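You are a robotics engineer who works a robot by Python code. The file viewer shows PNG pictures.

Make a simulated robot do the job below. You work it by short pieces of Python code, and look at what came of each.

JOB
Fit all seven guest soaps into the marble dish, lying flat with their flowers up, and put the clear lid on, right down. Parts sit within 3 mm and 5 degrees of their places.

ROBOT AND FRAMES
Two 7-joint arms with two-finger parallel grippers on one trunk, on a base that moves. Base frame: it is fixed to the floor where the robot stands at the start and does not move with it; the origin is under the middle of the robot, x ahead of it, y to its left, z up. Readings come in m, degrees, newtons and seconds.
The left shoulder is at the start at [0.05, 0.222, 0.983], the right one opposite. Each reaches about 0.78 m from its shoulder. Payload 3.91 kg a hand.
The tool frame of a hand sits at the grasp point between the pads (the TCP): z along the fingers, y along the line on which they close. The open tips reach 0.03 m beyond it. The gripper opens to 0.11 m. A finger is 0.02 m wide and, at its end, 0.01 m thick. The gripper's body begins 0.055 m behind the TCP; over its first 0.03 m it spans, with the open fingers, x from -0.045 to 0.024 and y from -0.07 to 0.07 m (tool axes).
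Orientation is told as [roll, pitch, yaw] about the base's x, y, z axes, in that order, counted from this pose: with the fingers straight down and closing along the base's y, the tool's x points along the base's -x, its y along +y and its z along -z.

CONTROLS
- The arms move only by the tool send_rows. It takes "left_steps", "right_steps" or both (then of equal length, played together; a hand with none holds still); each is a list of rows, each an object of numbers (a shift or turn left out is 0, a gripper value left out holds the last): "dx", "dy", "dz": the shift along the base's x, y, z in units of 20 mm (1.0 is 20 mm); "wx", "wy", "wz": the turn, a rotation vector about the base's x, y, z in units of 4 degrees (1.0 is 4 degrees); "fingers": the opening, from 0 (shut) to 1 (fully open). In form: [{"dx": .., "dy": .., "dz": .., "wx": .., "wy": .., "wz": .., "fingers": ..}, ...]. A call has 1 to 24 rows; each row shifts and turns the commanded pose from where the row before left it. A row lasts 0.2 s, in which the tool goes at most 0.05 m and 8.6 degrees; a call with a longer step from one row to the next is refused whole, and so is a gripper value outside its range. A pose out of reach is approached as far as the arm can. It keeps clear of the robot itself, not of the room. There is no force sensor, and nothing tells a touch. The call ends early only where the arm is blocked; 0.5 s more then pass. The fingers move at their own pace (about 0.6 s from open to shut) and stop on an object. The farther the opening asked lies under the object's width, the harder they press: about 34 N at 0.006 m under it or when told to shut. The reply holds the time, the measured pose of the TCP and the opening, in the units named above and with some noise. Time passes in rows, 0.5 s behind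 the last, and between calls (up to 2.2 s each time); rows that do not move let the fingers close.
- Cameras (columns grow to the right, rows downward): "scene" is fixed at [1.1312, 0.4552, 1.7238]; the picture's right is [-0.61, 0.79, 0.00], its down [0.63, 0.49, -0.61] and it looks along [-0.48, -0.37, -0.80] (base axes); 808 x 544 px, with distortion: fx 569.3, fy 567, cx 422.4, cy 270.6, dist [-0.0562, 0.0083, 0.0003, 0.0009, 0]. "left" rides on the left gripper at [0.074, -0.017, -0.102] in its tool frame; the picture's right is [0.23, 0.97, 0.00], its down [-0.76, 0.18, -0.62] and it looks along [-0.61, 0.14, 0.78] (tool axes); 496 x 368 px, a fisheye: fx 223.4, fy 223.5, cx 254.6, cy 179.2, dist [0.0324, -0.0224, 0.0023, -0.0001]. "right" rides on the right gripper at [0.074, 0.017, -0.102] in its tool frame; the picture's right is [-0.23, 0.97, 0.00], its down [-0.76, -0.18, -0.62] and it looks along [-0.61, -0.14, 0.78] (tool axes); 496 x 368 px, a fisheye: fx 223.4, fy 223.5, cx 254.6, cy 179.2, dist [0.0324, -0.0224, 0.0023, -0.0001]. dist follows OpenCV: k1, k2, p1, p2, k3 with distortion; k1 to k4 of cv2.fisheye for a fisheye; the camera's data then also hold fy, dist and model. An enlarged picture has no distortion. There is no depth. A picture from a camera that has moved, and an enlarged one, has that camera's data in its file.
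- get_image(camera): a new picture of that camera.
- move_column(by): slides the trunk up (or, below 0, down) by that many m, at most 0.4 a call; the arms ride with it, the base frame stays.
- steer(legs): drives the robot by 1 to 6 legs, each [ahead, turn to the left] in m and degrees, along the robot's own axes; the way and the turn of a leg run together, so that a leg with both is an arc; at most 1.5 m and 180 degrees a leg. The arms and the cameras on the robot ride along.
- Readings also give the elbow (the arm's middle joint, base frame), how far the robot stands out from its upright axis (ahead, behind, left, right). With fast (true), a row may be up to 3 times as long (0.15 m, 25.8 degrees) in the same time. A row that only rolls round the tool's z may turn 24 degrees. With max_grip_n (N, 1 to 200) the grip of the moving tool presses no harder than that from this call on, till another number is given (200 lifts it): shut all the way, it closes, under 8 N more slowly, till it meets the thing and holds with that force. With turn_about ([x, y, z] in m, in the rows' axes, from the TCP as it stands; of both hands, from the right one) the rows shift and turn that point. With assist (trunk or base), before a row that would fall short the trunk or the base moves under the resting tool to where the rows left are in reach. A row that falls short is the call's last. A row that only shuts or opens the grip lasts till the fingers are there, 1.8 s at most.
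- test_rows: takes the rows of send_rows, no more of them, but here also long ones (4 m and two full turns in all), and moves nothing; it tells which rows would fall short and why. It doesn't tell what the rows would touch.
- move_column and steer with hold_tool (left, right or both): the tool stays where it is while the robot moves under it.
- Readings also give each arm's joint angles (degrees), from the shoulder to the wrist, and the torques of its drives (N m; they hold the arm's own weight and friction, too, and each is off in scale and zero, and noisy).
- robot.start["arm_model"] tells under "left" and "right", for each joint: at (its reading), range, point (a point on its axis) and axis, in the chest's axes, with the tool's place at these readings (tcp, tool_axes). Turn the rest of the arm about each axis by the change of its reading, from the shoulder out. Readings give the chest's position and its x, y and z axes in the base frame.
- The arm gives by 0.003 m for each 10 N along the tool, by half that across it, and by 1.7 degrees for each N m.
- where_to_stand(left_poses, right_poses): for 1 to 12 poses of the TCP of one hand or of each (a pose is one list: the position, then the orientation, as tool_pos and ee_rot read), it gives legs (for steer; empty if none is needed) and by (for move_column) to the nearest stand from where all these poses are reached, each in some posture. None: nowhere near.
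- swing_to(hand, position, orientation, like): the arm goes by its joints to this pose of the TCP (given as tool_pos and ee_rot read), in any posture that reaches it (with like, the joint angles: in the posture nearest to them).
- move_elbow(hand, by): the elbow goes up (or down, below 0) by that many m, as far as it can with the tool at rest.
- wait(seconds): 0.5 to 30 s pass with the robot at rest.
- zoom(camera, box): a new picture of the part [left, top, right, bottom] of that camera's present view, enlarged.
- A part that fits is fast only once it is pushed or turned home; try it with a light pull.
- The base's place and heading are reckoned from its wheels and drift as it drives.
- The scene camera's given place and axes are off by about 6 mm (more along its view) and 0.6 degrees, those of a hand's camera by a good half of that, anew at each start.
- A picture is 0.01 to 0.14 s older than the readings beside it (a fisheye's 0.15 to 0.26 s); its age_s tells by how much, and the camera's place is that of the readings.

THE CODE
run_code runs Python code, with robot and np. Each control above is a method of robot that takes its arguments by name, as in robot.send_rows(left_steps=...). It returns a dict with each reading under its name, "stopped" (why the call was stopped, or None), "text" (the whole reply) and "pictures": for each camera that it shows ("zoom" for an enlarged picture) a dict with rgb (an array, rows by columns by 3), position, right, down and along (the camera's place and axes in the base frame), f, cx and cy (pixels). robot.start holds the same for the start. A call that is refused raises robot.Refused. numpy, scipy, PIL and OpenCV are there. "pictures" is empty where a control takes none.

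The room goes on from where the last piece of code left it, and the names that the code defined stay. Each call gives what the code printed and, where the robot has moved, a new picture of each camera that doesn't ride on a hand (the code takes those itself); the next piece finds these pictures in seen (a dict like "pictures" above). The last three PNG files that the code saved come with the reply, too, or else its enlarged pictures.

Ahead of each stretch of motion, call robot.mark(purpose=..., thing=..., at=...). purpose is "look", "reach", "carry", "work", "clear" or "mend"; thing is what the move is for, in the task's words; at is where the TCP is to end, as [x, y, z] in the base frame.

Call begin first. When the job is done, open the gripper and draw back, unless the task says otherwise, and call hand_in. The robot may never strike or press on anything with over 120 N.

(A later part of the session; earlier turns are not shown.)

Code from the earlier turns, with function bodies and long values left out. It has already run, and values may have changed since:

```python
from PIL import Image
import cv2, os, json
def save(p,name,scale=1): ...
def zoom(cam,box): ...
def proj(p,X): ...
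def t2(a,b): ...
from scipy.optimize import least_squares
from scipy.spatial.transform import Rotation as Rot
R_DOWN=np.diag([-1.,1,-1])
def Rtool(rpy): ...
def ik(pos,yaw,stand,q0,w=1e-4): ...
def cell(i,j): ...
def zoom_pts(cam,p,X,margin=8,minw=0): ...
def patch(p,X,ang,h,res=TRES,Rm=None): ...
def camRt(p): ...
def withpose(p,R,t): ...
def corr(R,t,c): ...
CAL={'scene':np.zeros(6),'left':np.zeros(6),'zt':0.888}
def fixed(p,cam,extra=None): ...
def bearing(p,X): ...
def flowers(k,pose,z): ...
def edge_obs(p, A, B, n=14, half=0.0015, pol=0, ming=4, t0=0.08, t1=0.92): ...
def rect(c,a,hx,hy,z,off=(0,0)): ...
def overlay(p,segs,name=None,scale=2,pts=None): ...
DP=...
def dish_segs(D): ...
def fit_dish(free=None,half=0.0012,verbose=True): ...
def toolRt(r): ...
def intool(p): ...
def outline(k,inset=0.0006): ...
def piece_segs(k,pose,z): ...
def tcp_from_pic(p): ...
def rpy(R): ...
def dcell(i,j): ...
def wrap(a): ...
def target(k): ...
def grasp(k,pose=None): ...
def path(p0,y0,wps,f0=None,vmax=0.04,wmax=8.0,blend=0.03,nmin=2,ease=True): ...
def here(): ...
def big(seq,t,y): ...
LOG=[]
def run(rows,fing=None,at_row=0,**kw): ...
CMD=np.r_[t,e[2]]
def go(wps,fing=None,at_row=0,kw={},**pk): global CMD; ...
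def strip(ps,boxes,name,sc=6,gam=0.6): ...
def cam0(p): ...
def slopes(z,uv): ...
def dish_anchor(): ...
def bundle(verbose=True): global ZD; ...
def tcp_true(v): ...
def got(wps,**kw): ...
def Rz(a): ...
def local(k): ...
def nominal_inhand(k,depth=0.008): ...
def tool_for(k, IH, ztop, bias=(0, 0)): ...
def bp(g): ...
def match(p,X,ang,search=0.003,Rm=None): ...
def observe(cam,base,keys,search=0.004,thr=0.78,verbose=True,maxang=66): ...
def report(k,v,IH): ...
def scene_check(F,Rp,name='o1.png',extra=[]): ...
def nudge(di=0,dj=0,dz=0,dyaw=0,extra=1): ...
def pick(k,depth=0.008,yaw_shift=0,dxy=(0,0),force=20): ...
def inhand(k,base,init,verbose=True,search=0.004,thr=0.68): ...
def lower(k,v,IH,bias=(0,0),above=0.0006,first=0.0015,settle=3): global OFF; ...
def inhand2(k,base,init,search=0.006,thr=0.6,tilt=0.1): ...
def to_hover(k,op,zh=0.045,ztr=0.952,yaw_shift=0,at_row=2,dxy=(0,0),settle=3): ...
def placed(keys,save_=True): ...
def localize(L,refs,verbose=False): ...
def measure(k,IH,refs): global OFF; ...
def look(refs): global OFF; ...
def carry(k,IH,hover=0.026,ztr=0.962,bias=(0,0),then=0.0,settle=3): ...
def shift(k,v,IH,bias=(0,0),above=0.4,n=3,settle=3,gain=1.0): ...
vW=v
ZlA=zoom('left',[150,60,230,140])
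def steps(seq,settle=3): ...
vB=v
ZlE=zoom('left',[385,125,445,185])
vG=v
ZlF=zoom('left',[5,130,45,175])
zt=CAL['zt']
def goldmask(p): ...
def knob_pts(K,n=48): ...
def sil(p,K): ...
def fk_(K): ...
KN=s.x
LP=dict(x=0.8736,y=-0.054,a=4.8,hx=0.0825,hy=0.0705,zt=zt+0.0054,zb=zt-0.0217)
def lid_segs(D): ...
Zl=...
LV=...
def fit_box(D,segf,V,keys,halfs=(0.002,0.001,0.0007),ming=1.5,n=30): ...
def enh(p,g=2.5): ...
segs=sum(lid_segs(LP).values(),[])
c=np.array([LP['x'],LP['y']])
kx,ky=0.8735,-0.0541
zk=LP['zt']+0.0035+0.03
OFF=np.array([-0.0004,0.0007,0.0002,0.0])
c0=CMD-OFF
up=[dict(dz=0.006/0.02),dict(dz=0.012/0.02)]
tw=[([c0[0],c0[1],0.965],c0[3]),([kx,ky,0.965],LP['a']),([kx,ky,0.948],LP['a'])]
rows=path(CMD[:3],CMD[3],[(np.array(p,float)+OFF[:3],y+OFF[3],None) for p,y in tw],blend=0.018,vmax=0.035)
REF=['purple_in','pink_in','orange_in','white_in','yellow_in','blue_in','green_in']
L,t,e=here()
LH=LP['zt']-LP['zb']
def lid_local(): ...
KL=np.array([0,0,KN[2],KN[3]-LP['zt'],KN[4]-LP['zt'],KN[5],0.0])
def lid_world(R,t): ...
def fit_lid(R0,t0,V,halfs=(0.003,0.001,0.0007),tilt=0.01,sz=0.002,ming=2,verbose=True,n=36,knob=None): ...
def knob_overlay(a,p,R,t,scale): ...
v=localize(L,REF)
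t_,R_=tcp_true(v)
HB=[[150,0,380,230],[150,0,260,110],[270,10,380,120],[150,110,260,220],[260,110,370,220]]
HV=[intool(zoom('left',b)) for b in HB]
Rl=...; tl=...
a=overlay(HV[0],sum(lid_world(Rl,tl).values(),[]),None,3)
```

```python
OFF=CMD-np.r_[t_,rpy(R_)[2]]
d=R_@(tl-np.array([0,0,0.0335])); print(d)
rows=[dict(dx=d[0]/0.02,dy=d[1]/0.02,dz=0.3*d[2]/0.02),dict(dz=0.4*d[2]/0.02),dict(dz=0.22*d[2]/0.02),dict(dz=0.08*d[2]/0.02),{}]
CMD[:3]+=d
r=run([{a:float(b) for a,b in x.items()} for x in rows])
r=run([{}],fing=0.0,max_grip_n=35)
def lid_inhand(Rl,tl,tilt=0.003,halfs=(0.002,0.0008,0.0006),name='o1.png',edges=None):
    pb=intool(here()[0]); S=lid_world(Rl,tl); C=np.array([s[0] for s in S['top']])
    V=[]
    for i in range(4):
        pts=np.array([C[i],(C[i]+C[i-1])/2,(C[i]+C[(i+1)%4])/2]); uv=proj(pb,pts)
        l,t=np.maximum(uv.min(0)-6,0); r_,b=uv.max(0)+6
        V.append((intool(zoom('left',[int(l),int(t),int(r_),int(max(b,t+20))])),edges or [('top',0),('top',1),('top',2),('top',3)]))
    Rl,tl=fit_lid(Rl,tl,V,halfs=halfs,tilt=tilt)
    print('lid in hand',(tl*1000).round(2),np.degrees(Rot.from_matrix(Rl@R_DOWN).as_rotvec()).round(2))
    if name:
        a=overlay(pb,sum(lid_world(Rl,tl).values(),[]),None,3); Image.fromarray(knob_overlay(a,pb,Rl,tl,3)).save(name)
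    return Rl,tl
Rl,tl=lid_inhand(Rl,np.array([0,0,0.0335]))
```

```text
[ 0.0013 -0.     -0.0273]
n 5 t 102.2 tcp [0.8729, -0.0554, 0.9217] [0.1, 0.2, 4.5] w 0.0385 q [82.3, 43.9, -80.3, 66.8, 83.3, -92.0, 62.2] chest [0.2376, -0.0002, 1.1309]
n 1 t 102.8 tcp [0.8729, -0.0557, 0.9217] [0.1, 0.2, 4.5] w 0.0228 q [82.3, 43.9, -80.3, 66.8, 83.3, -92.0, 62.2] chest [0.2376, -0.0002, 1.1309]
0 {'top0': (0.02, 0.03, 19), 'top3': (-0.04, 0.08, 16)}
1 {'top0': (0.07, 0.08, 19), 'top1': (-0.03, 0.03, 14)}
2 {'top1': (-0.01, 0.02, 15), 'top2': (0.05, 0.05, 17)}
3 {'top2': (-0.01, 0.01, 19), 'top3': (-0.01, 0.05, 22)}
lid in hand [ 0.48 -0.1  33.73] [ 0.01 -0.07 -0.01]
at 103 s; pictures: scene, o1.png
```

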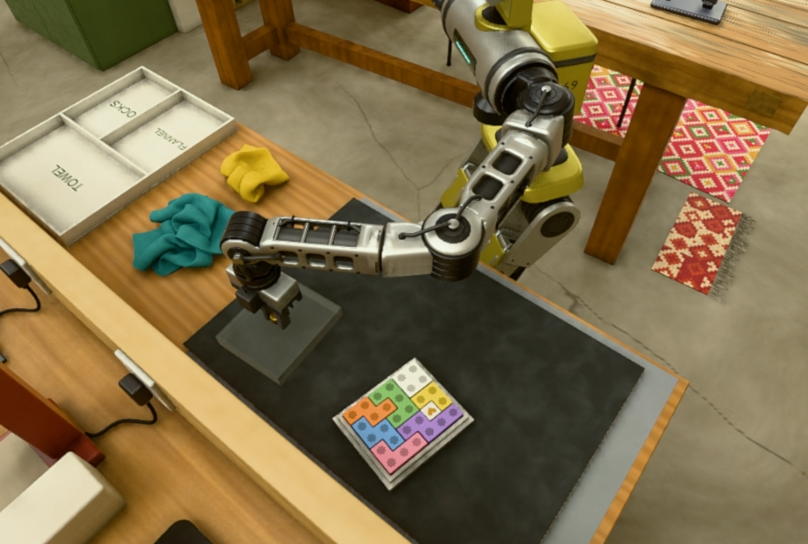

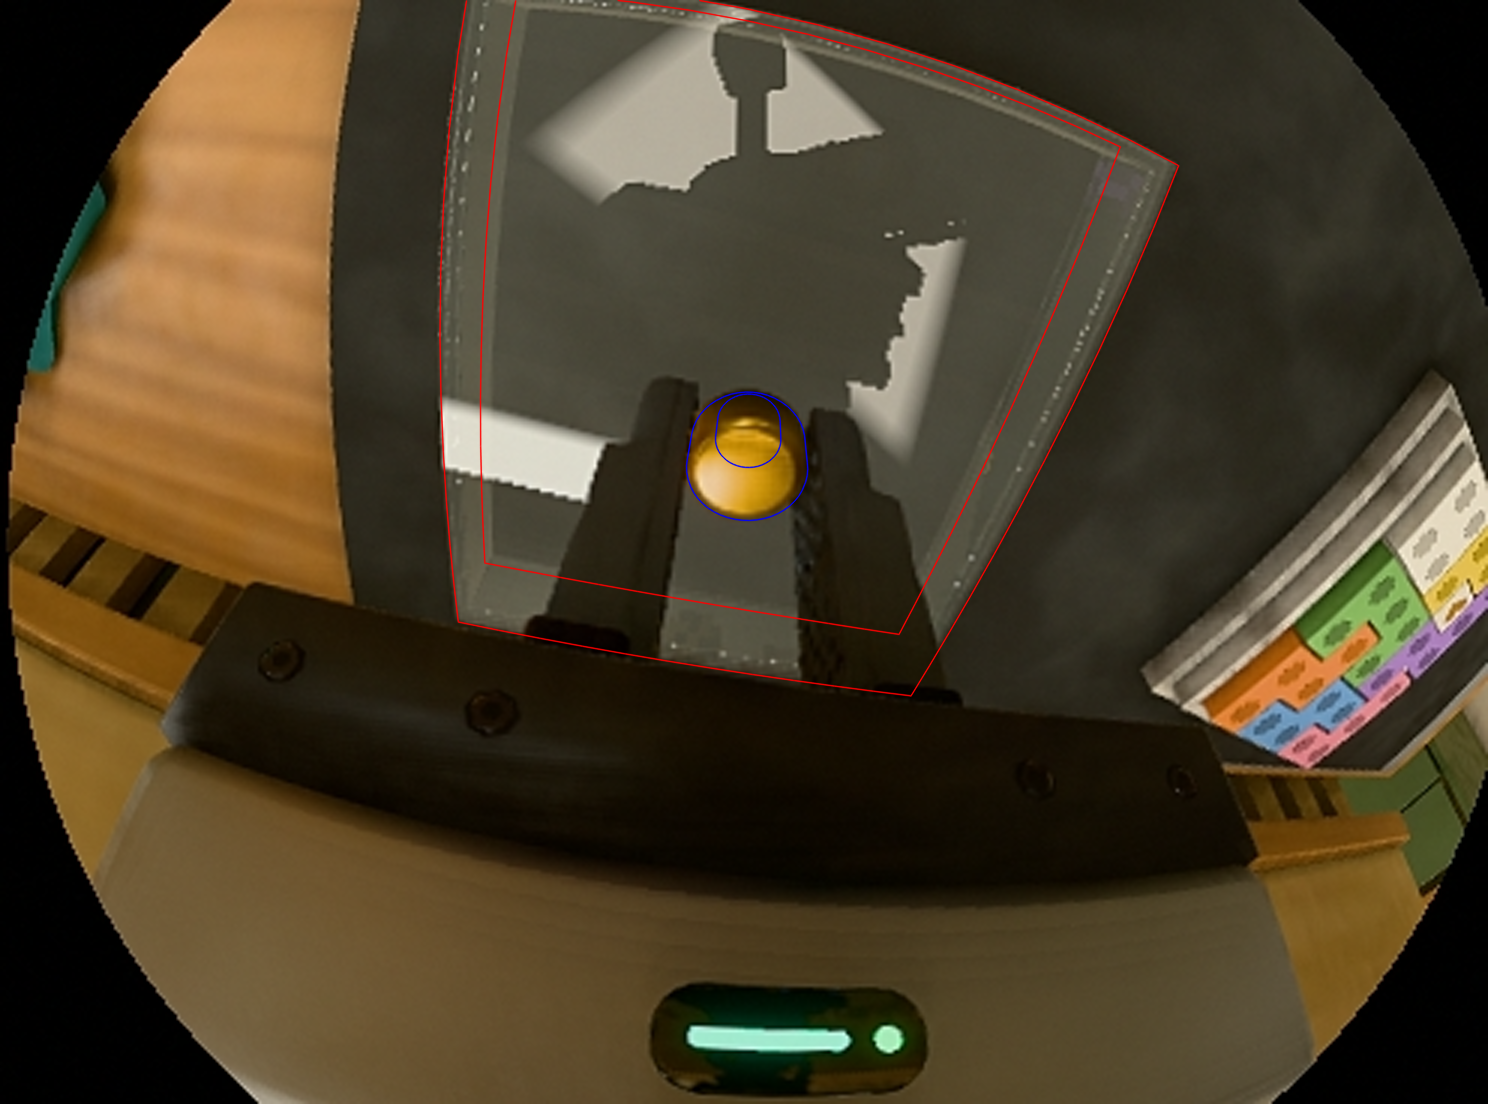

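```python
zt=CAL['zt']; zseat=zt+DP['zf']+LH
Rp=Rtool([0,0,0])@Rl; yaw=DP['a']-np.degrees(np.arctan2(Rp[1,0],Rp[0,0]))
pos=np.array([DP['x'],DP['y'],zseat])-Rtool([0,0,yaw])@tl; print(pos,yaw)
OFF=np.array([-0.0001,0.0008,0.0002,0.0]); c0=CMD-OFF
robot.mark(purpose='carry',thing='clear lid',at=[float(a) for a in pos])
tw=[([c0[0],c0[1],0.98],c0[3]),([pos[0],pos[1],0.98],yaw),(pos+[0,0,0.017],yaw)]
rows=path(CMD[:3],CMD[3],[(np.array(p,float)+OFF[:3],y+OFF[3],None) for p,y in tw],blend=0.028,vmax=0.026)
CMD[:]=np.r_[tw[-1][0],tw[-1][1]]+OFF
r=run(rows+[{}]*4)
def lid_report(Rl,tl,v):
    global OFF
    t_,R_=tcp_true(v); OFF=CMD-np.r_[t_,rpy(R_)[2]]; Rw=R_@Rl; tw=t_+R_@tl; Rd=Rz(DP['a'])
    b=Rd.T@(tw-LH*Rw[:,2]-np.array([DP['x'],DP['y'],CAL['zt']+DP['zf']]))*1000; rot=np.degrees(Rot.from_matrix(Rd.T@Rw).as_rotvec())
    print('lid bottom off (i,j,z) mm',b.round(2),'rot',rot.round(2),'OFF',OFF); return Rw,tw,b,rot
L,t,e=here(); v=localize(L,REF)
Rl2,tl2=lid_inhand(Rl,tl,tilt=0.01,halfs=(0.001,0.0006,0.0005))
Rw,tw_,b,rot=lid_report(Rl2,tl2,v)
zs=fixed(zoom('scene',[325,345,485,497]),'scene'); _=overlay(zs,sum(lid_world(Rw,tw_).values(),[]),'o2.png',2)
```

```text
[0.8759 0.2224 0.933 ] -12.07775865870426
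n 19 t 106.7 tcp [0.8746, 0.2202, 0.9509] [0.0, 0.0, -12.0] w 0.0228 q [78.7, 83.2, -75.9, 80.6, 88.3, -92.8, 20.6] chest [0.2377, 0.0001, 1.1346]
refs 15 rms 0.49 e [ 0.4 -0.9 -0.2 -1.2  0.4  0.9]
0 {'top0': (0.01, 0.02, 19), 'top3': (0.03, 0.05, 16)}
1 {'top0': (0.02, 0.02, 19), 'top1': (-0.05, 0.05, 12)}
2 {'top1': (-0.02, 0.03, 13), 'top2': (0.09, 0.09, 17)}
3 {'top2': (-0.03, 0.03, 19), 'top3': (-0.02, 0.04, 22)}
lid in hand [ 0.53 -0.15 33.74] [-0.02 -0.11  0.02]
lid bottom off (i,j,z) mm [-1.2  -0.71 17.61] rot [-0.02 -0.09  0.08] OFF [ 0.0012  0.0012 -0.0004 -0.1085]
at 107 s; pictures: scene, o1.png, o2.png
```

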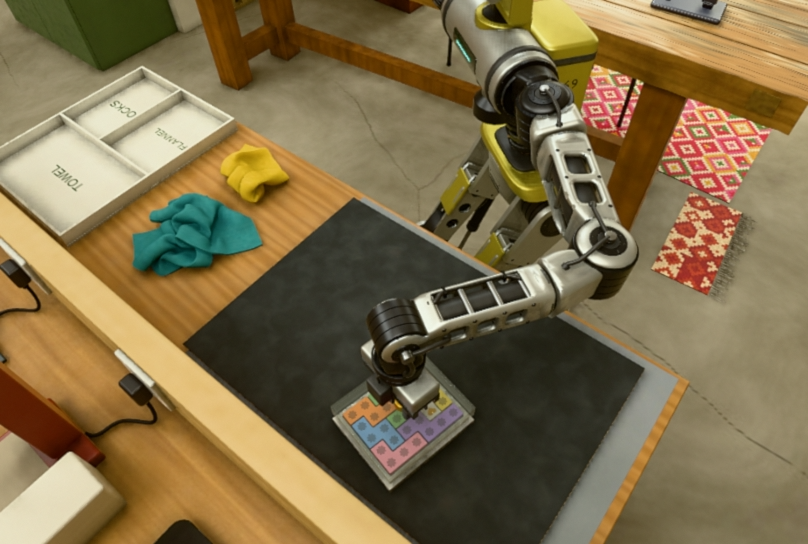

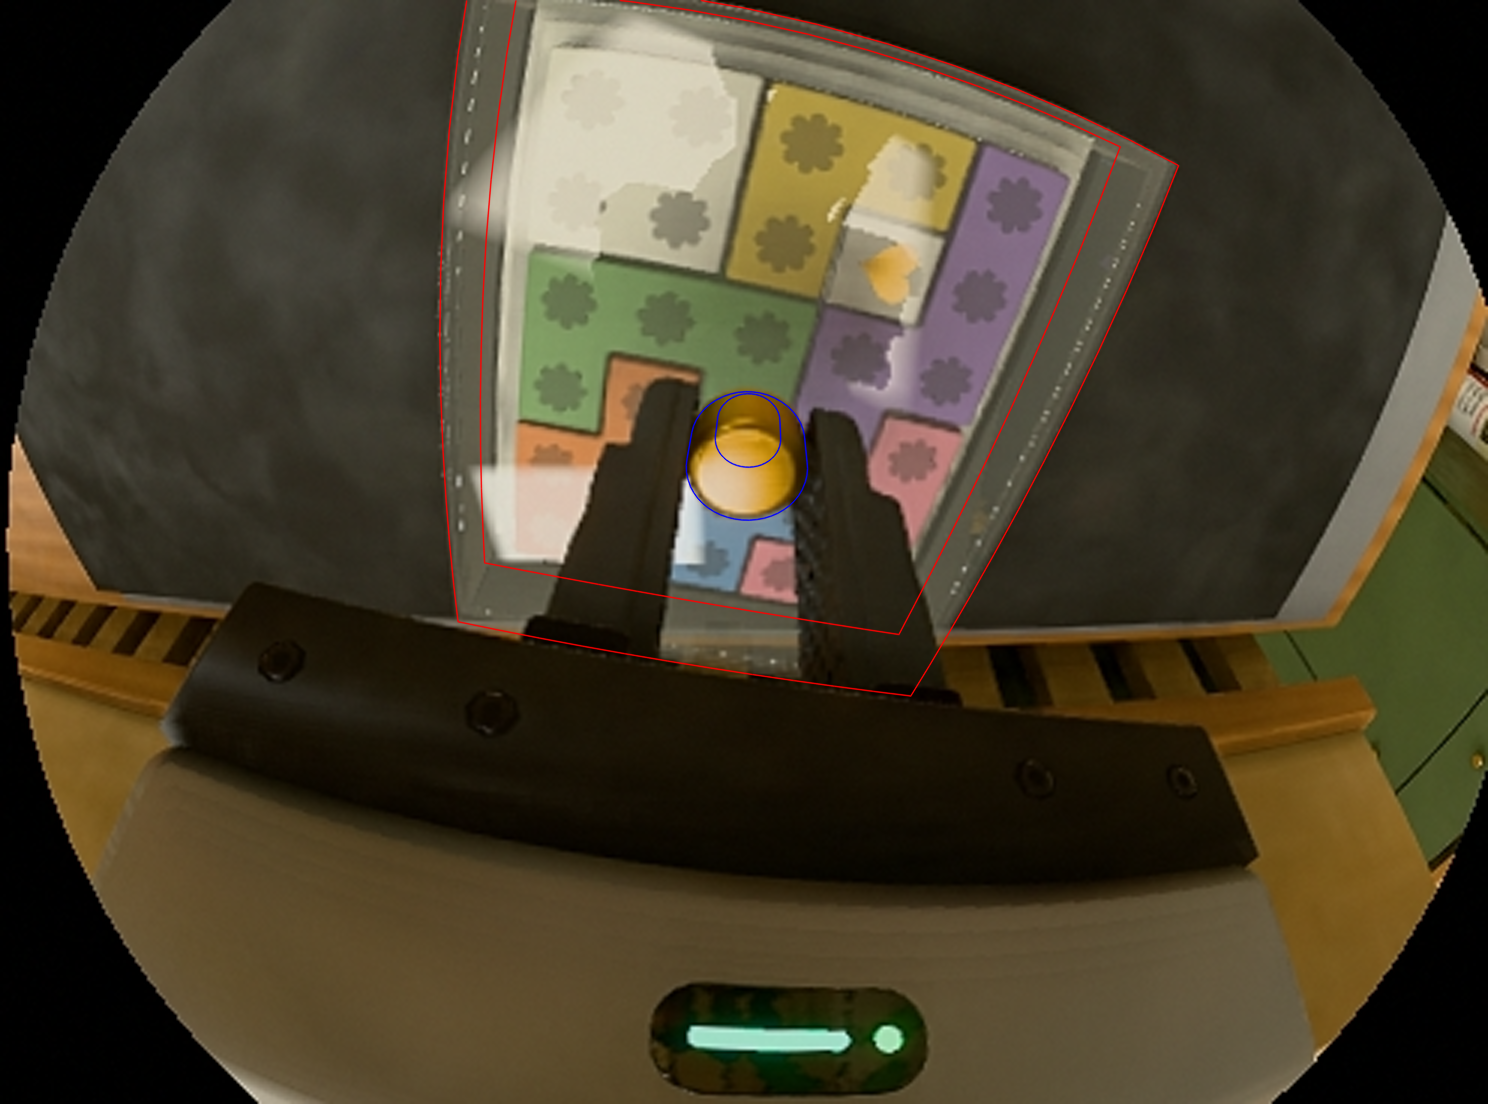

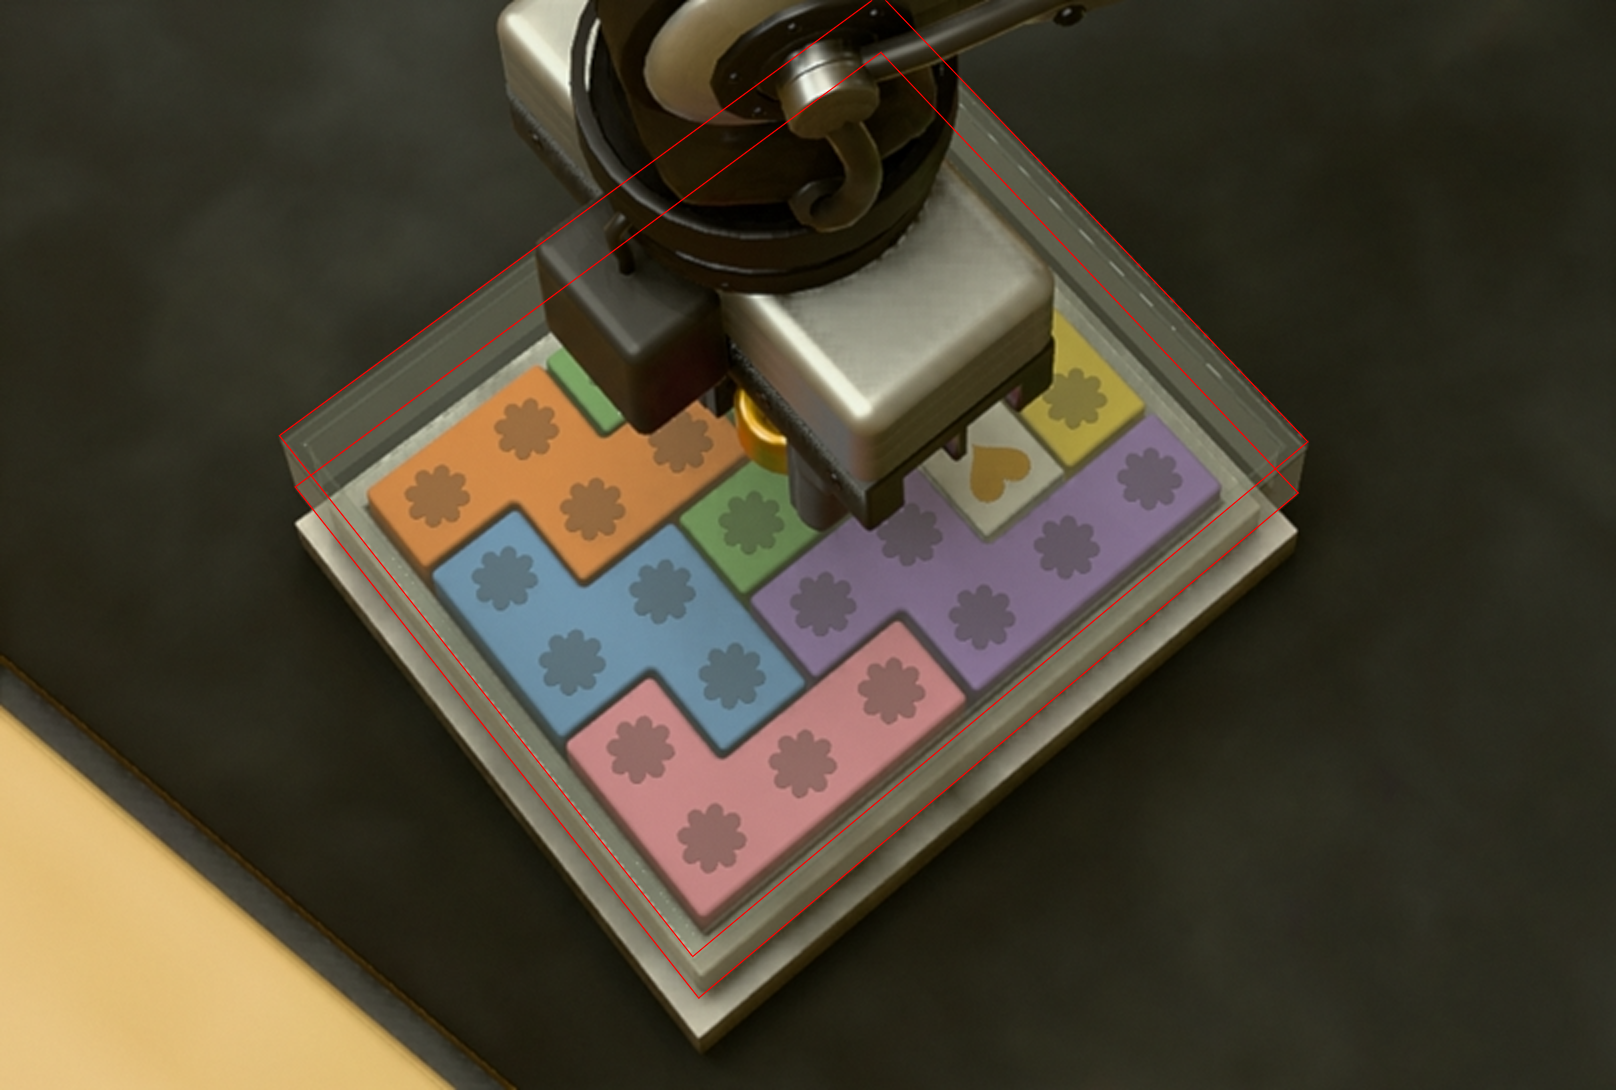

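```python
Rl,tl=Rl2,tl2
r=steps([(0.7,0.4,-1.2,-0.04),(0.5,0.3,-1.8,-0.04),(0,0,-1.1)],settle=4)
def lid_check(name=None):
    L,t,e=here(); v=localize(L,REF)
    R2,t2=lid_inhand(Rl,tl,tilt=0.01,halfs=(0.001,0.0006,0.0005),name=None)
    Rw,tw_,b,rot=lid_report(R2,t2,v)
    zs=fixed(zoom('scene',[325,345,485,497]),'scene'); S=lid_world(Rw,tw_); out={}
    for g,e in (('top',0),('top',3),('bot',1),('bot',2)):
        A,B=S[g][e]; P=edge_obs(zs,A,B,n=30,half=0.0008,ming=2)
        if len(P)>3:
            P=np.array([zs['position']+(X-zs['position'])*(A[2]-zs['position'][2])/(X[2]-zs['position'][2]) for X in P]); out[g+str(e)]=round(float(np.median(((P-A)@Rz(DP['a']))[:,1-e%2])*1000),2)
    print('scene vs model',out); overlay(zs,sum(S.values(),[]),name,2); return b,rot
b,rot=lid_check('o2.png')
```

```text
n 7 t 108.2 tcp [0.8766, 0.223, 0.9466] [0.0, 0.0, -12.0] w 0.0228 q [78.2, 83.1, -76.1, 80.2, 88.3, -92.0, 20.3] chest [0.2377, 0.0001, 1.1346]
refs 15 rms 0.44 e [ 0.9  0.3 -0.2 -0.2  0.4 -0.7]
0 {'top0': (0.01, 0.02, 19), 'top3': (0.03, 0.05, 16)}
1 {'top0': (0.02, 0.02, 19), 'top1': (-0.02, 0.03, 11)}
2 {'top1': (-0.0, 0.02, 14), 'top2': (0.09, 0.1, 17)}
3 {'top2': (-0.03, 0.03, 19), 'top3': (-0.0, 0.04, 22)}
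lid in hand [ 0.52 -0.06 33.72] [ 0.11 -0.1   0.02]
lid bottom off (i,j,z) mm [-0.21  0.33 13.07] rot [-0.14  0.04  0.06] OFF [ 0.0012  0.0009  0.     -0.1657]
scene vs model {'top0': 0.14, 'top3': -0.09, 'bot1': 0.19, 'bot2': 0.39}
at 108 s; pictures: scene, o2.png
```

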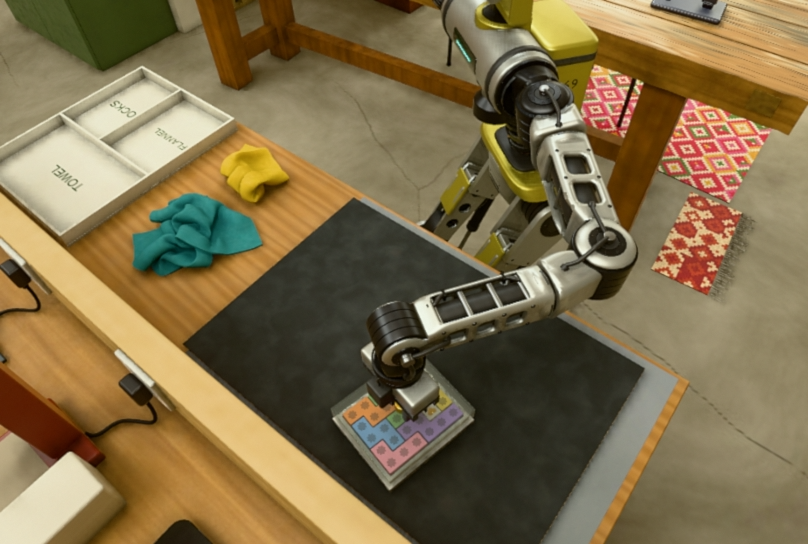

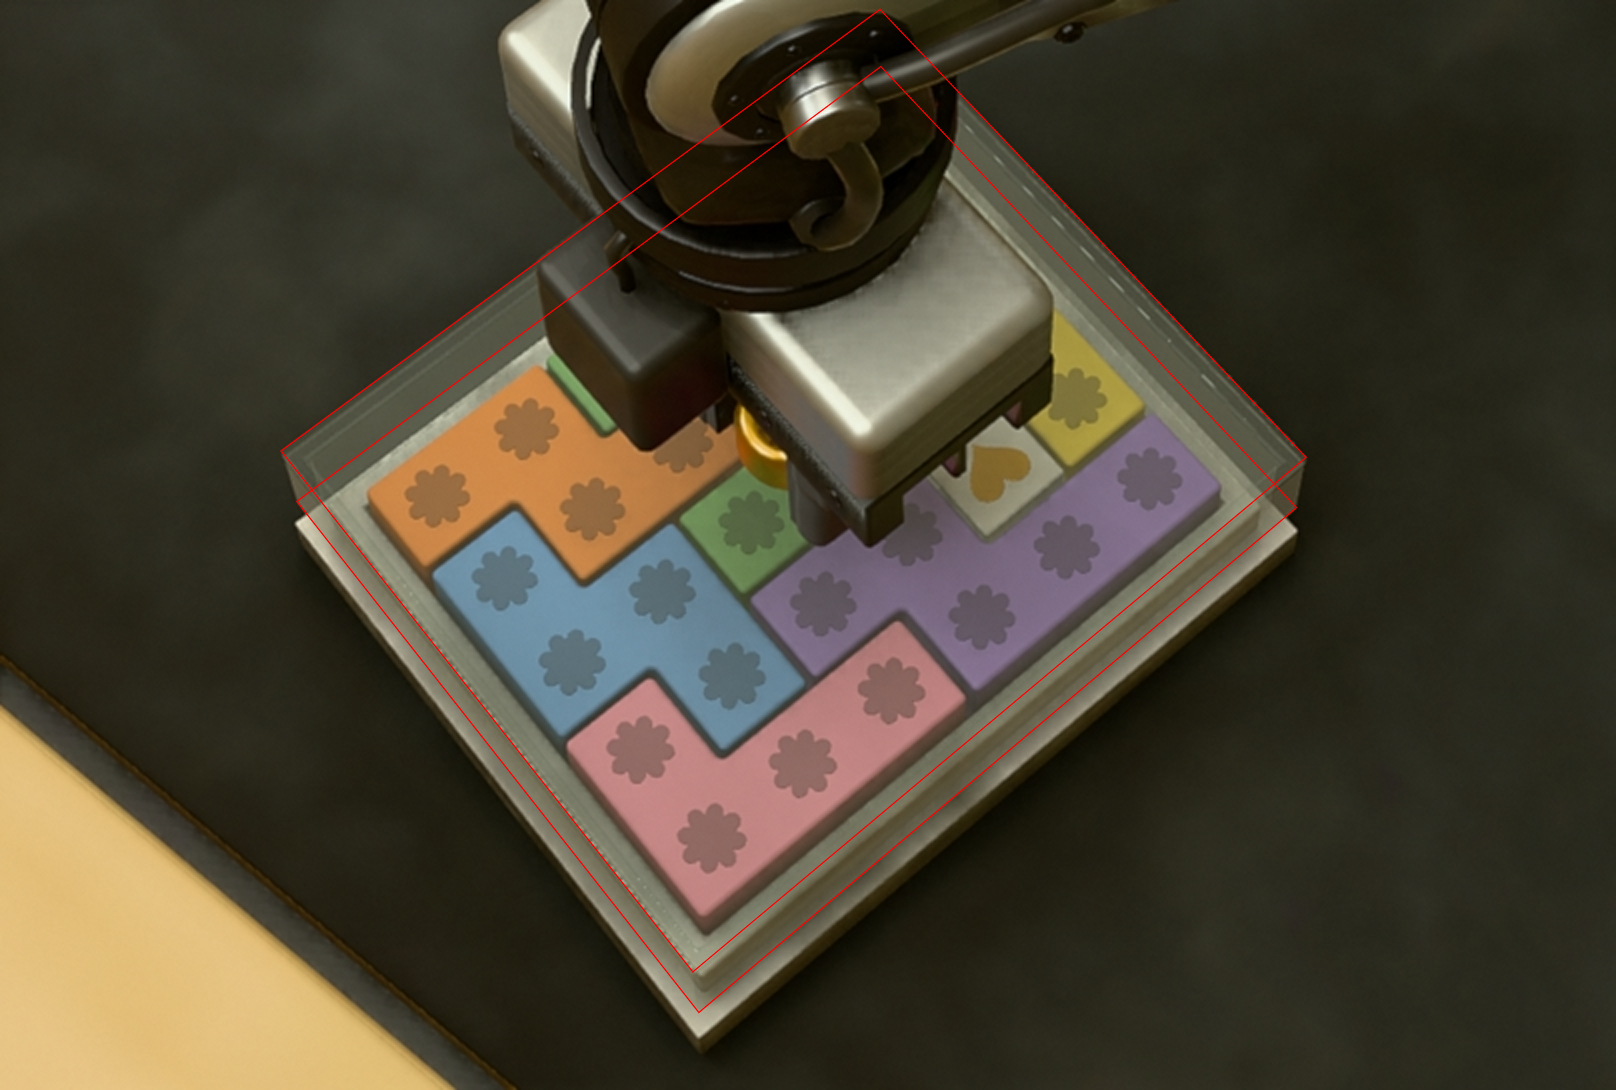

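```python
r=steps([(0.15,-0.4,-0.6),(0,0,-1.4),(0,0,-2.0),(0,0,-1.5)],settle=3)
b,rot=lid_check()
print(LOG[-1]['left_joint torques'],LOG[-2]['left_joint torques'])
```

```text
n 7 t 109.7 tcp [0.8769, 0.2217, 0.9399] [-0.1, 0.1, -12.0] w 0.0228 q [77.5, 82.8, -76.4, 79.8, 88.4, -91.1, 20.2] chest [0.2377, 0.0001, 1.1346]
refs 15 rms 0.47 e [ 0.2 -0.9 -0.3 -0.6 -1.2  0.7]
0 {'top0': (0.01, 0.02, 19), 'top3': (0.04, 0.04, 16)}
1 {'top0': (0.01, 0.01, 19), 'top1': (-0.05, 0.07, 15)}
2 {'top1': (-0.05, 0.07, 14), 'top2': (0.07, 0.07, 16)}
3 {'top2': (-0.02, 0.02, 19), 'top3': (-0.02, 0.03, 22)}
lid in hand [ 0.58 -0.06 33.71] [0.11 0.14 0.01]
lid bottom off (i,j,z) mm [0.78 0.02 7.24] rot [-0.14  0.27  0.05] OFF [ 0.0002  0.001   0.0004 -0.1581]
scene vs model {'top0': 0.4, 'top3': -0.1, 'bot1': 0.41, 'bot2': 0.19}
[7.2, 2.66, 6.15, 0.51, 0.06, 0.06, 0.13] [7.45, 3.12, 5.89, 0.38, 0.06, -0.02, 0.13]
at 110 s; pictures: scene, 501_zoom.png, 502_zoom.png, 503_zoom.png
```

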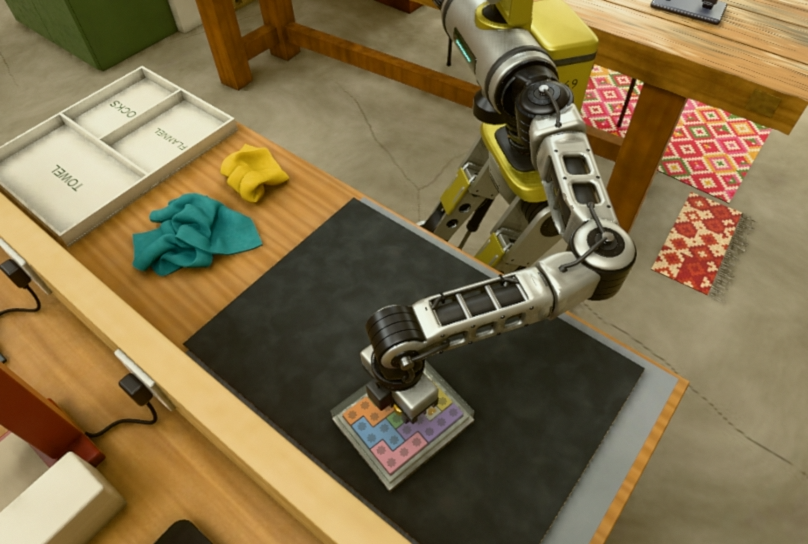

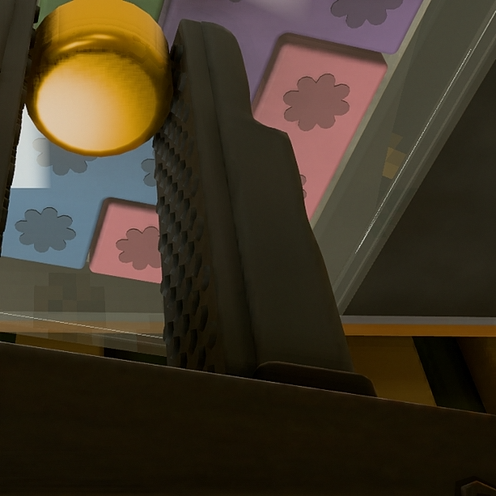

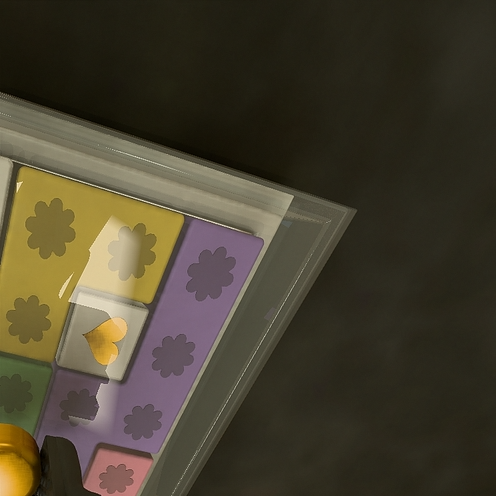

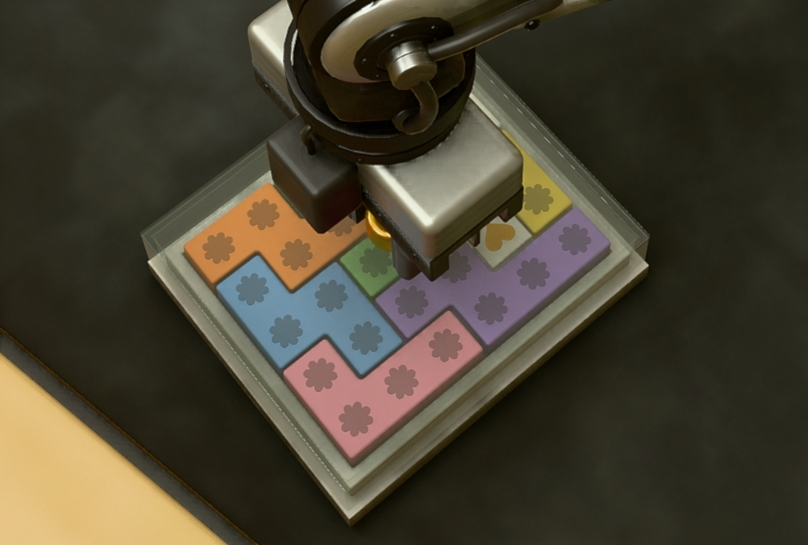

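```python
r=steps([(-0.6,0,-1.5),(0,0,-2.5),(0,0,-2.2),(0,0,-1.1)],settle=0)
robot.mark(purpose='work',thing='clear lid',at=[float(a) for a in pos])
r=steps([(0,0,-1.5),(0,0,-1.5),(0,0,-1.0)],settle=3)
b,rot=lid_check('o2.png')
print(LOG[-1]['left_joint torques'])
```

```text
n 4 t 110.8 tcp [0.8761, 0.2217, 0.9334] [0.0, 0.0, -12.0] w 0.0228 q [76.7, 83.0, -76.8, 80.2, 88.5, -89.8, 20.4] chest [0.2376, 0.0, 1.1346]
n 6 t 112.1 tcp [0.8761, 0.2216, 0.9331] [0.1, -0.1, -12.0] w 0.0228 q [76.5, 83.0, -76.7, 80.0, 88.4, -89.6, 20.4] chest [0.2381, 0.0006, 1.1342]
refs 15 rms 0.41 e [ 0.4  0.5  0.6 -1.4  0.   0.5]
0 {'top0': (0.01, 0.01, 19), 'top3': (0.03, 0.04, 16)}
1 {'top0': (0.03, 0.03, 19), 'top1': (-0.05, 0.06, 14)}
2 {'top1': (-0.07, 0.11, 16), 'top2': (0.08, 0.08, 16)}
3 {'top2': (-0.03, 0.03, 19), 'top3': (-0.02, 0.03, 22)}
lid in hand [ 0.56 -0.04 33.71] [0.09 0.06 0.01]
lid bottom off (i,j,z) mm [-0.05  0.04  0.32] rot [-0.02  0.02  0.08] OFF [ 0.0007  0.001  -0.004  -0.1821]
scene vs model {'top0': 0.18, 'top3': -0.02, 'bot1': 0.27, 'bot2': -0.05}
[4.93, 2.83, 3.63, 0.41, 0.23, 0.28, 0.13]
at 112 s; pictures: scene, o2.png
```

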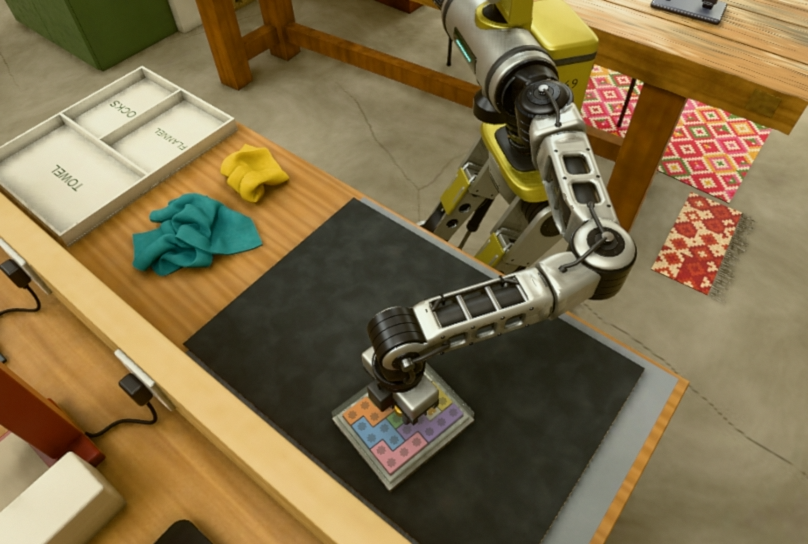

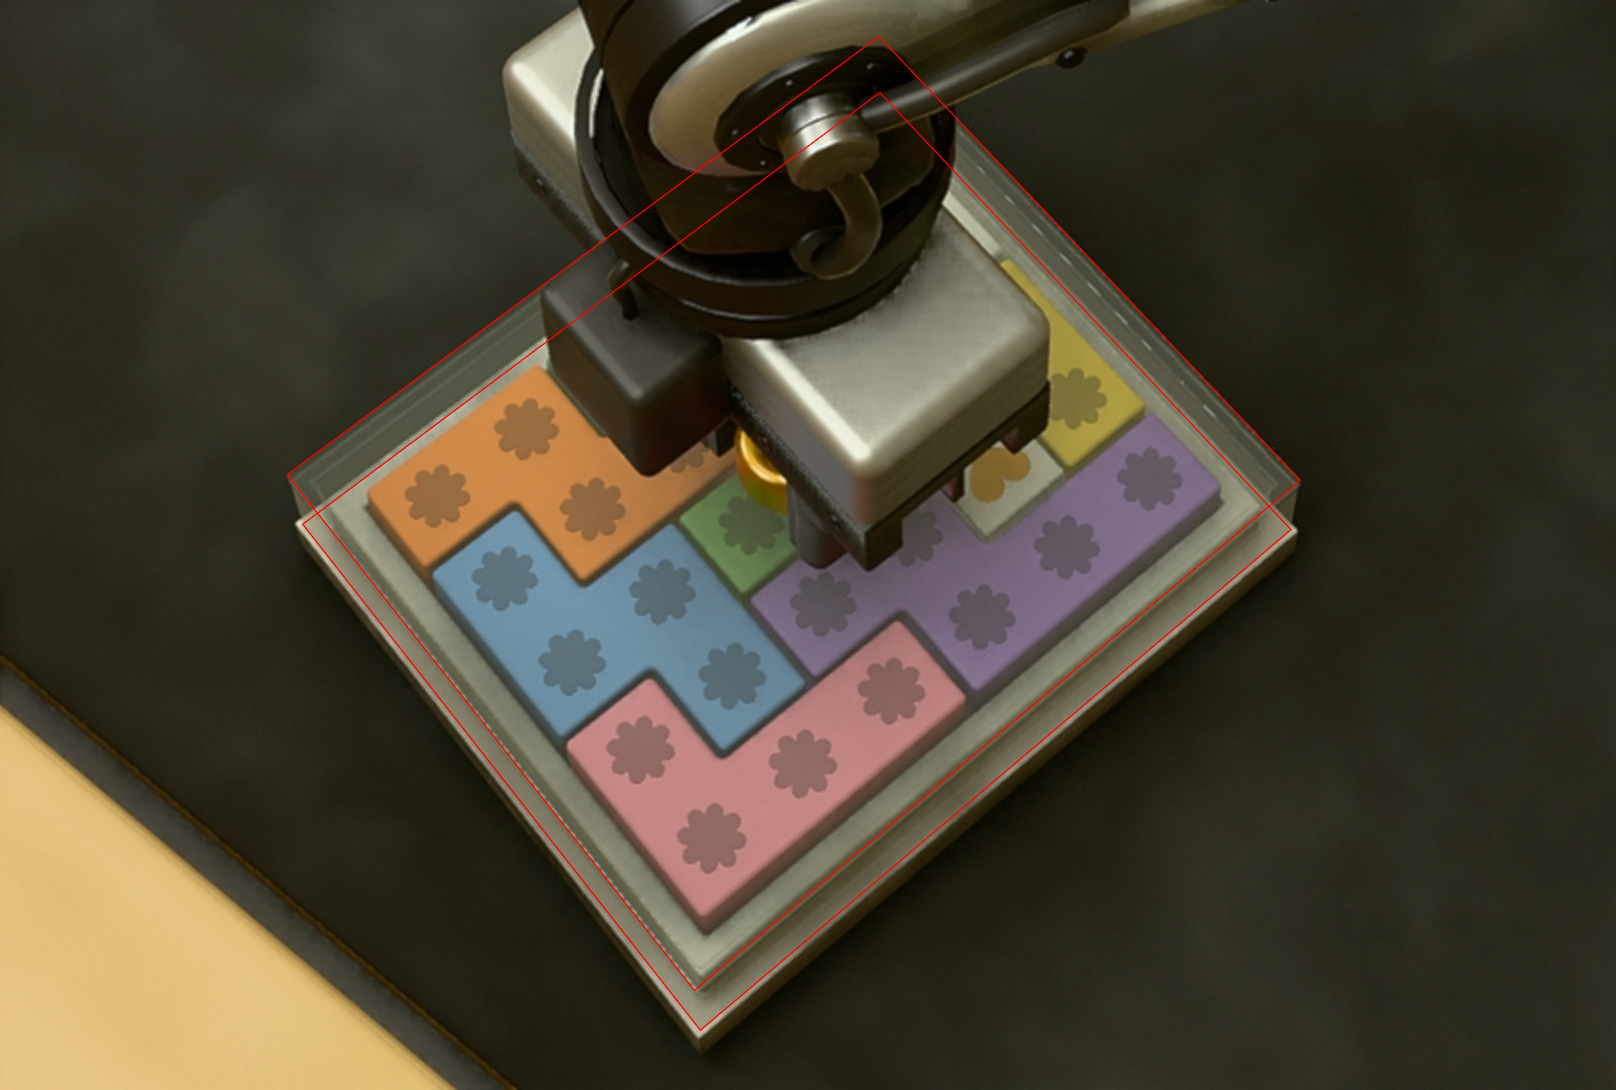

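```python
end=np.array([0.74,0.20,1.06])
robot.mark(purpose='clear',thing='clear lid',at=[float(a) for a in end])
CMD[2]+=0.0037
r=run([dict(dz=0.0037/0.02),{'fingers':0.045/0.11}])
OFF=np.array([0.0005,0.001,0.0,-0.1]); c0=CMD-OFF
up=[dict(dz=0.008/0.02),dict(dz=0.016/0.02)]; CMD[2]+=0.024
tw=[([c0[0],c0[1],1.01],c0[3]),(end,c0[3])]
rows=path(CMD[:3],CMD[3],[(np.array(p,float)+OFF[:3],y+OFF[3],None) for p,y in tw],blend=0.03,vmax=0.035)
CMD[:]=np.r_[tw[-1][0],tw[-1][1]]+OFF
r=run(up+rows,0.11,2)
zs=placed(['purple','pink','orange','white','yellow','blue','green'])
zf=fixed(zoom('scene',[325,345,485,497]),'scene')
Rw,tw_=fit_lid(Rz(DP['a']),np.array([DP['x'],DP['y'],zseat+0.0003]),[(zf,[('top',0),('top',3),('bot',1),('bot',2)])],halfs=(0.0008,0.0006),tilt=0.002,sz=0.0003)
print('lid off',(Rz(DP['a']).T@(tw_-[DP['x'],DP['y'],zseat])*1000).round(2),np.degrees(Rot.from_matrix(Rz(DP['a']).T@Rw).as_rotvec()).round(2))
save(zf,'o2.png',2); save(zoom('scene',[350,455,430,500]),'o1.png')
```

```text
n 2 t 112.8 tcp [0.8774, 0.2212, 0.9331] [0.1, -0.1, -12.0] w 0.0447 q [76.4, 83.1, -76.7, 80.4, 88.3, -89.6, 20.6] chest [0.2371, -0.0002, 1.1338]
n 10 t 115.3 tcp [0.7401, 0.1995, 1.0608] [0.0, -0.2, -11.9] w 0.1098 q [87.5, 96.5, -63.7, 113.4, 100.1, -111.6, 42.3] chest [0.2387, -0.0011, 1.1306]
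purple yaw 0.06 {(3, 3): [-0.35, 0.4], (2, 3): [-0.37, 0.38], (2, 4): [-0.36, 0.38], (1, 4): [-0.37, 0.35], (0, 4): [-0.37, 0.32]}
pink yaw -0.07 {(3, 4): [0.58, 0.21], (4, 4): [0.57, 0.19], (5, 4): [0.56, 0.16], (5, 3): [0.52, 0.17]}
orange yaw -0.19 {(5, 0): [0.21, -0.19], (4, 0): [0.21, -0.12], (4, 1): [0.3, -0.11], (3, 1): [0.31, -0.04]}
white yaw 0.14 {(1, 1): [-0.72, -0.72], (1, 0): [-0.66, -0.72], (0, 0): [-0.67, -0.78], (0, 1): [-0.72, -0.79]}
yellow yaw 0.04 {(0, 3): [-0.22, -0.23], (0, 2): [-0.21, -0.21], (1, 2): [-0.2, -0.2]}
blue yaw -0.10 {(4, 3): [0.21, 0.13], (4, 2): [0.17, 0.15], (5, 2): [0.16, 0.1], (5, 1): [0.11, 0.12]}
green yaw 0.00 {(2, 0): [-0.02, 0.39], (3, 0): [-0.02, 0.39]}
0 {'top0': (-0.01, 0.02, 36), 'top3': (0.01, 0.03, 36), 'bot1': (0.02, 0.1, 36), 'bot2': (-0.01, 0.02, 31)}
lid off [0.53 0.48 1.83] [ 0.36  0.24 -0.  ]
at 115 s; pictures: scene, s.png, o2.png, o1.png
```

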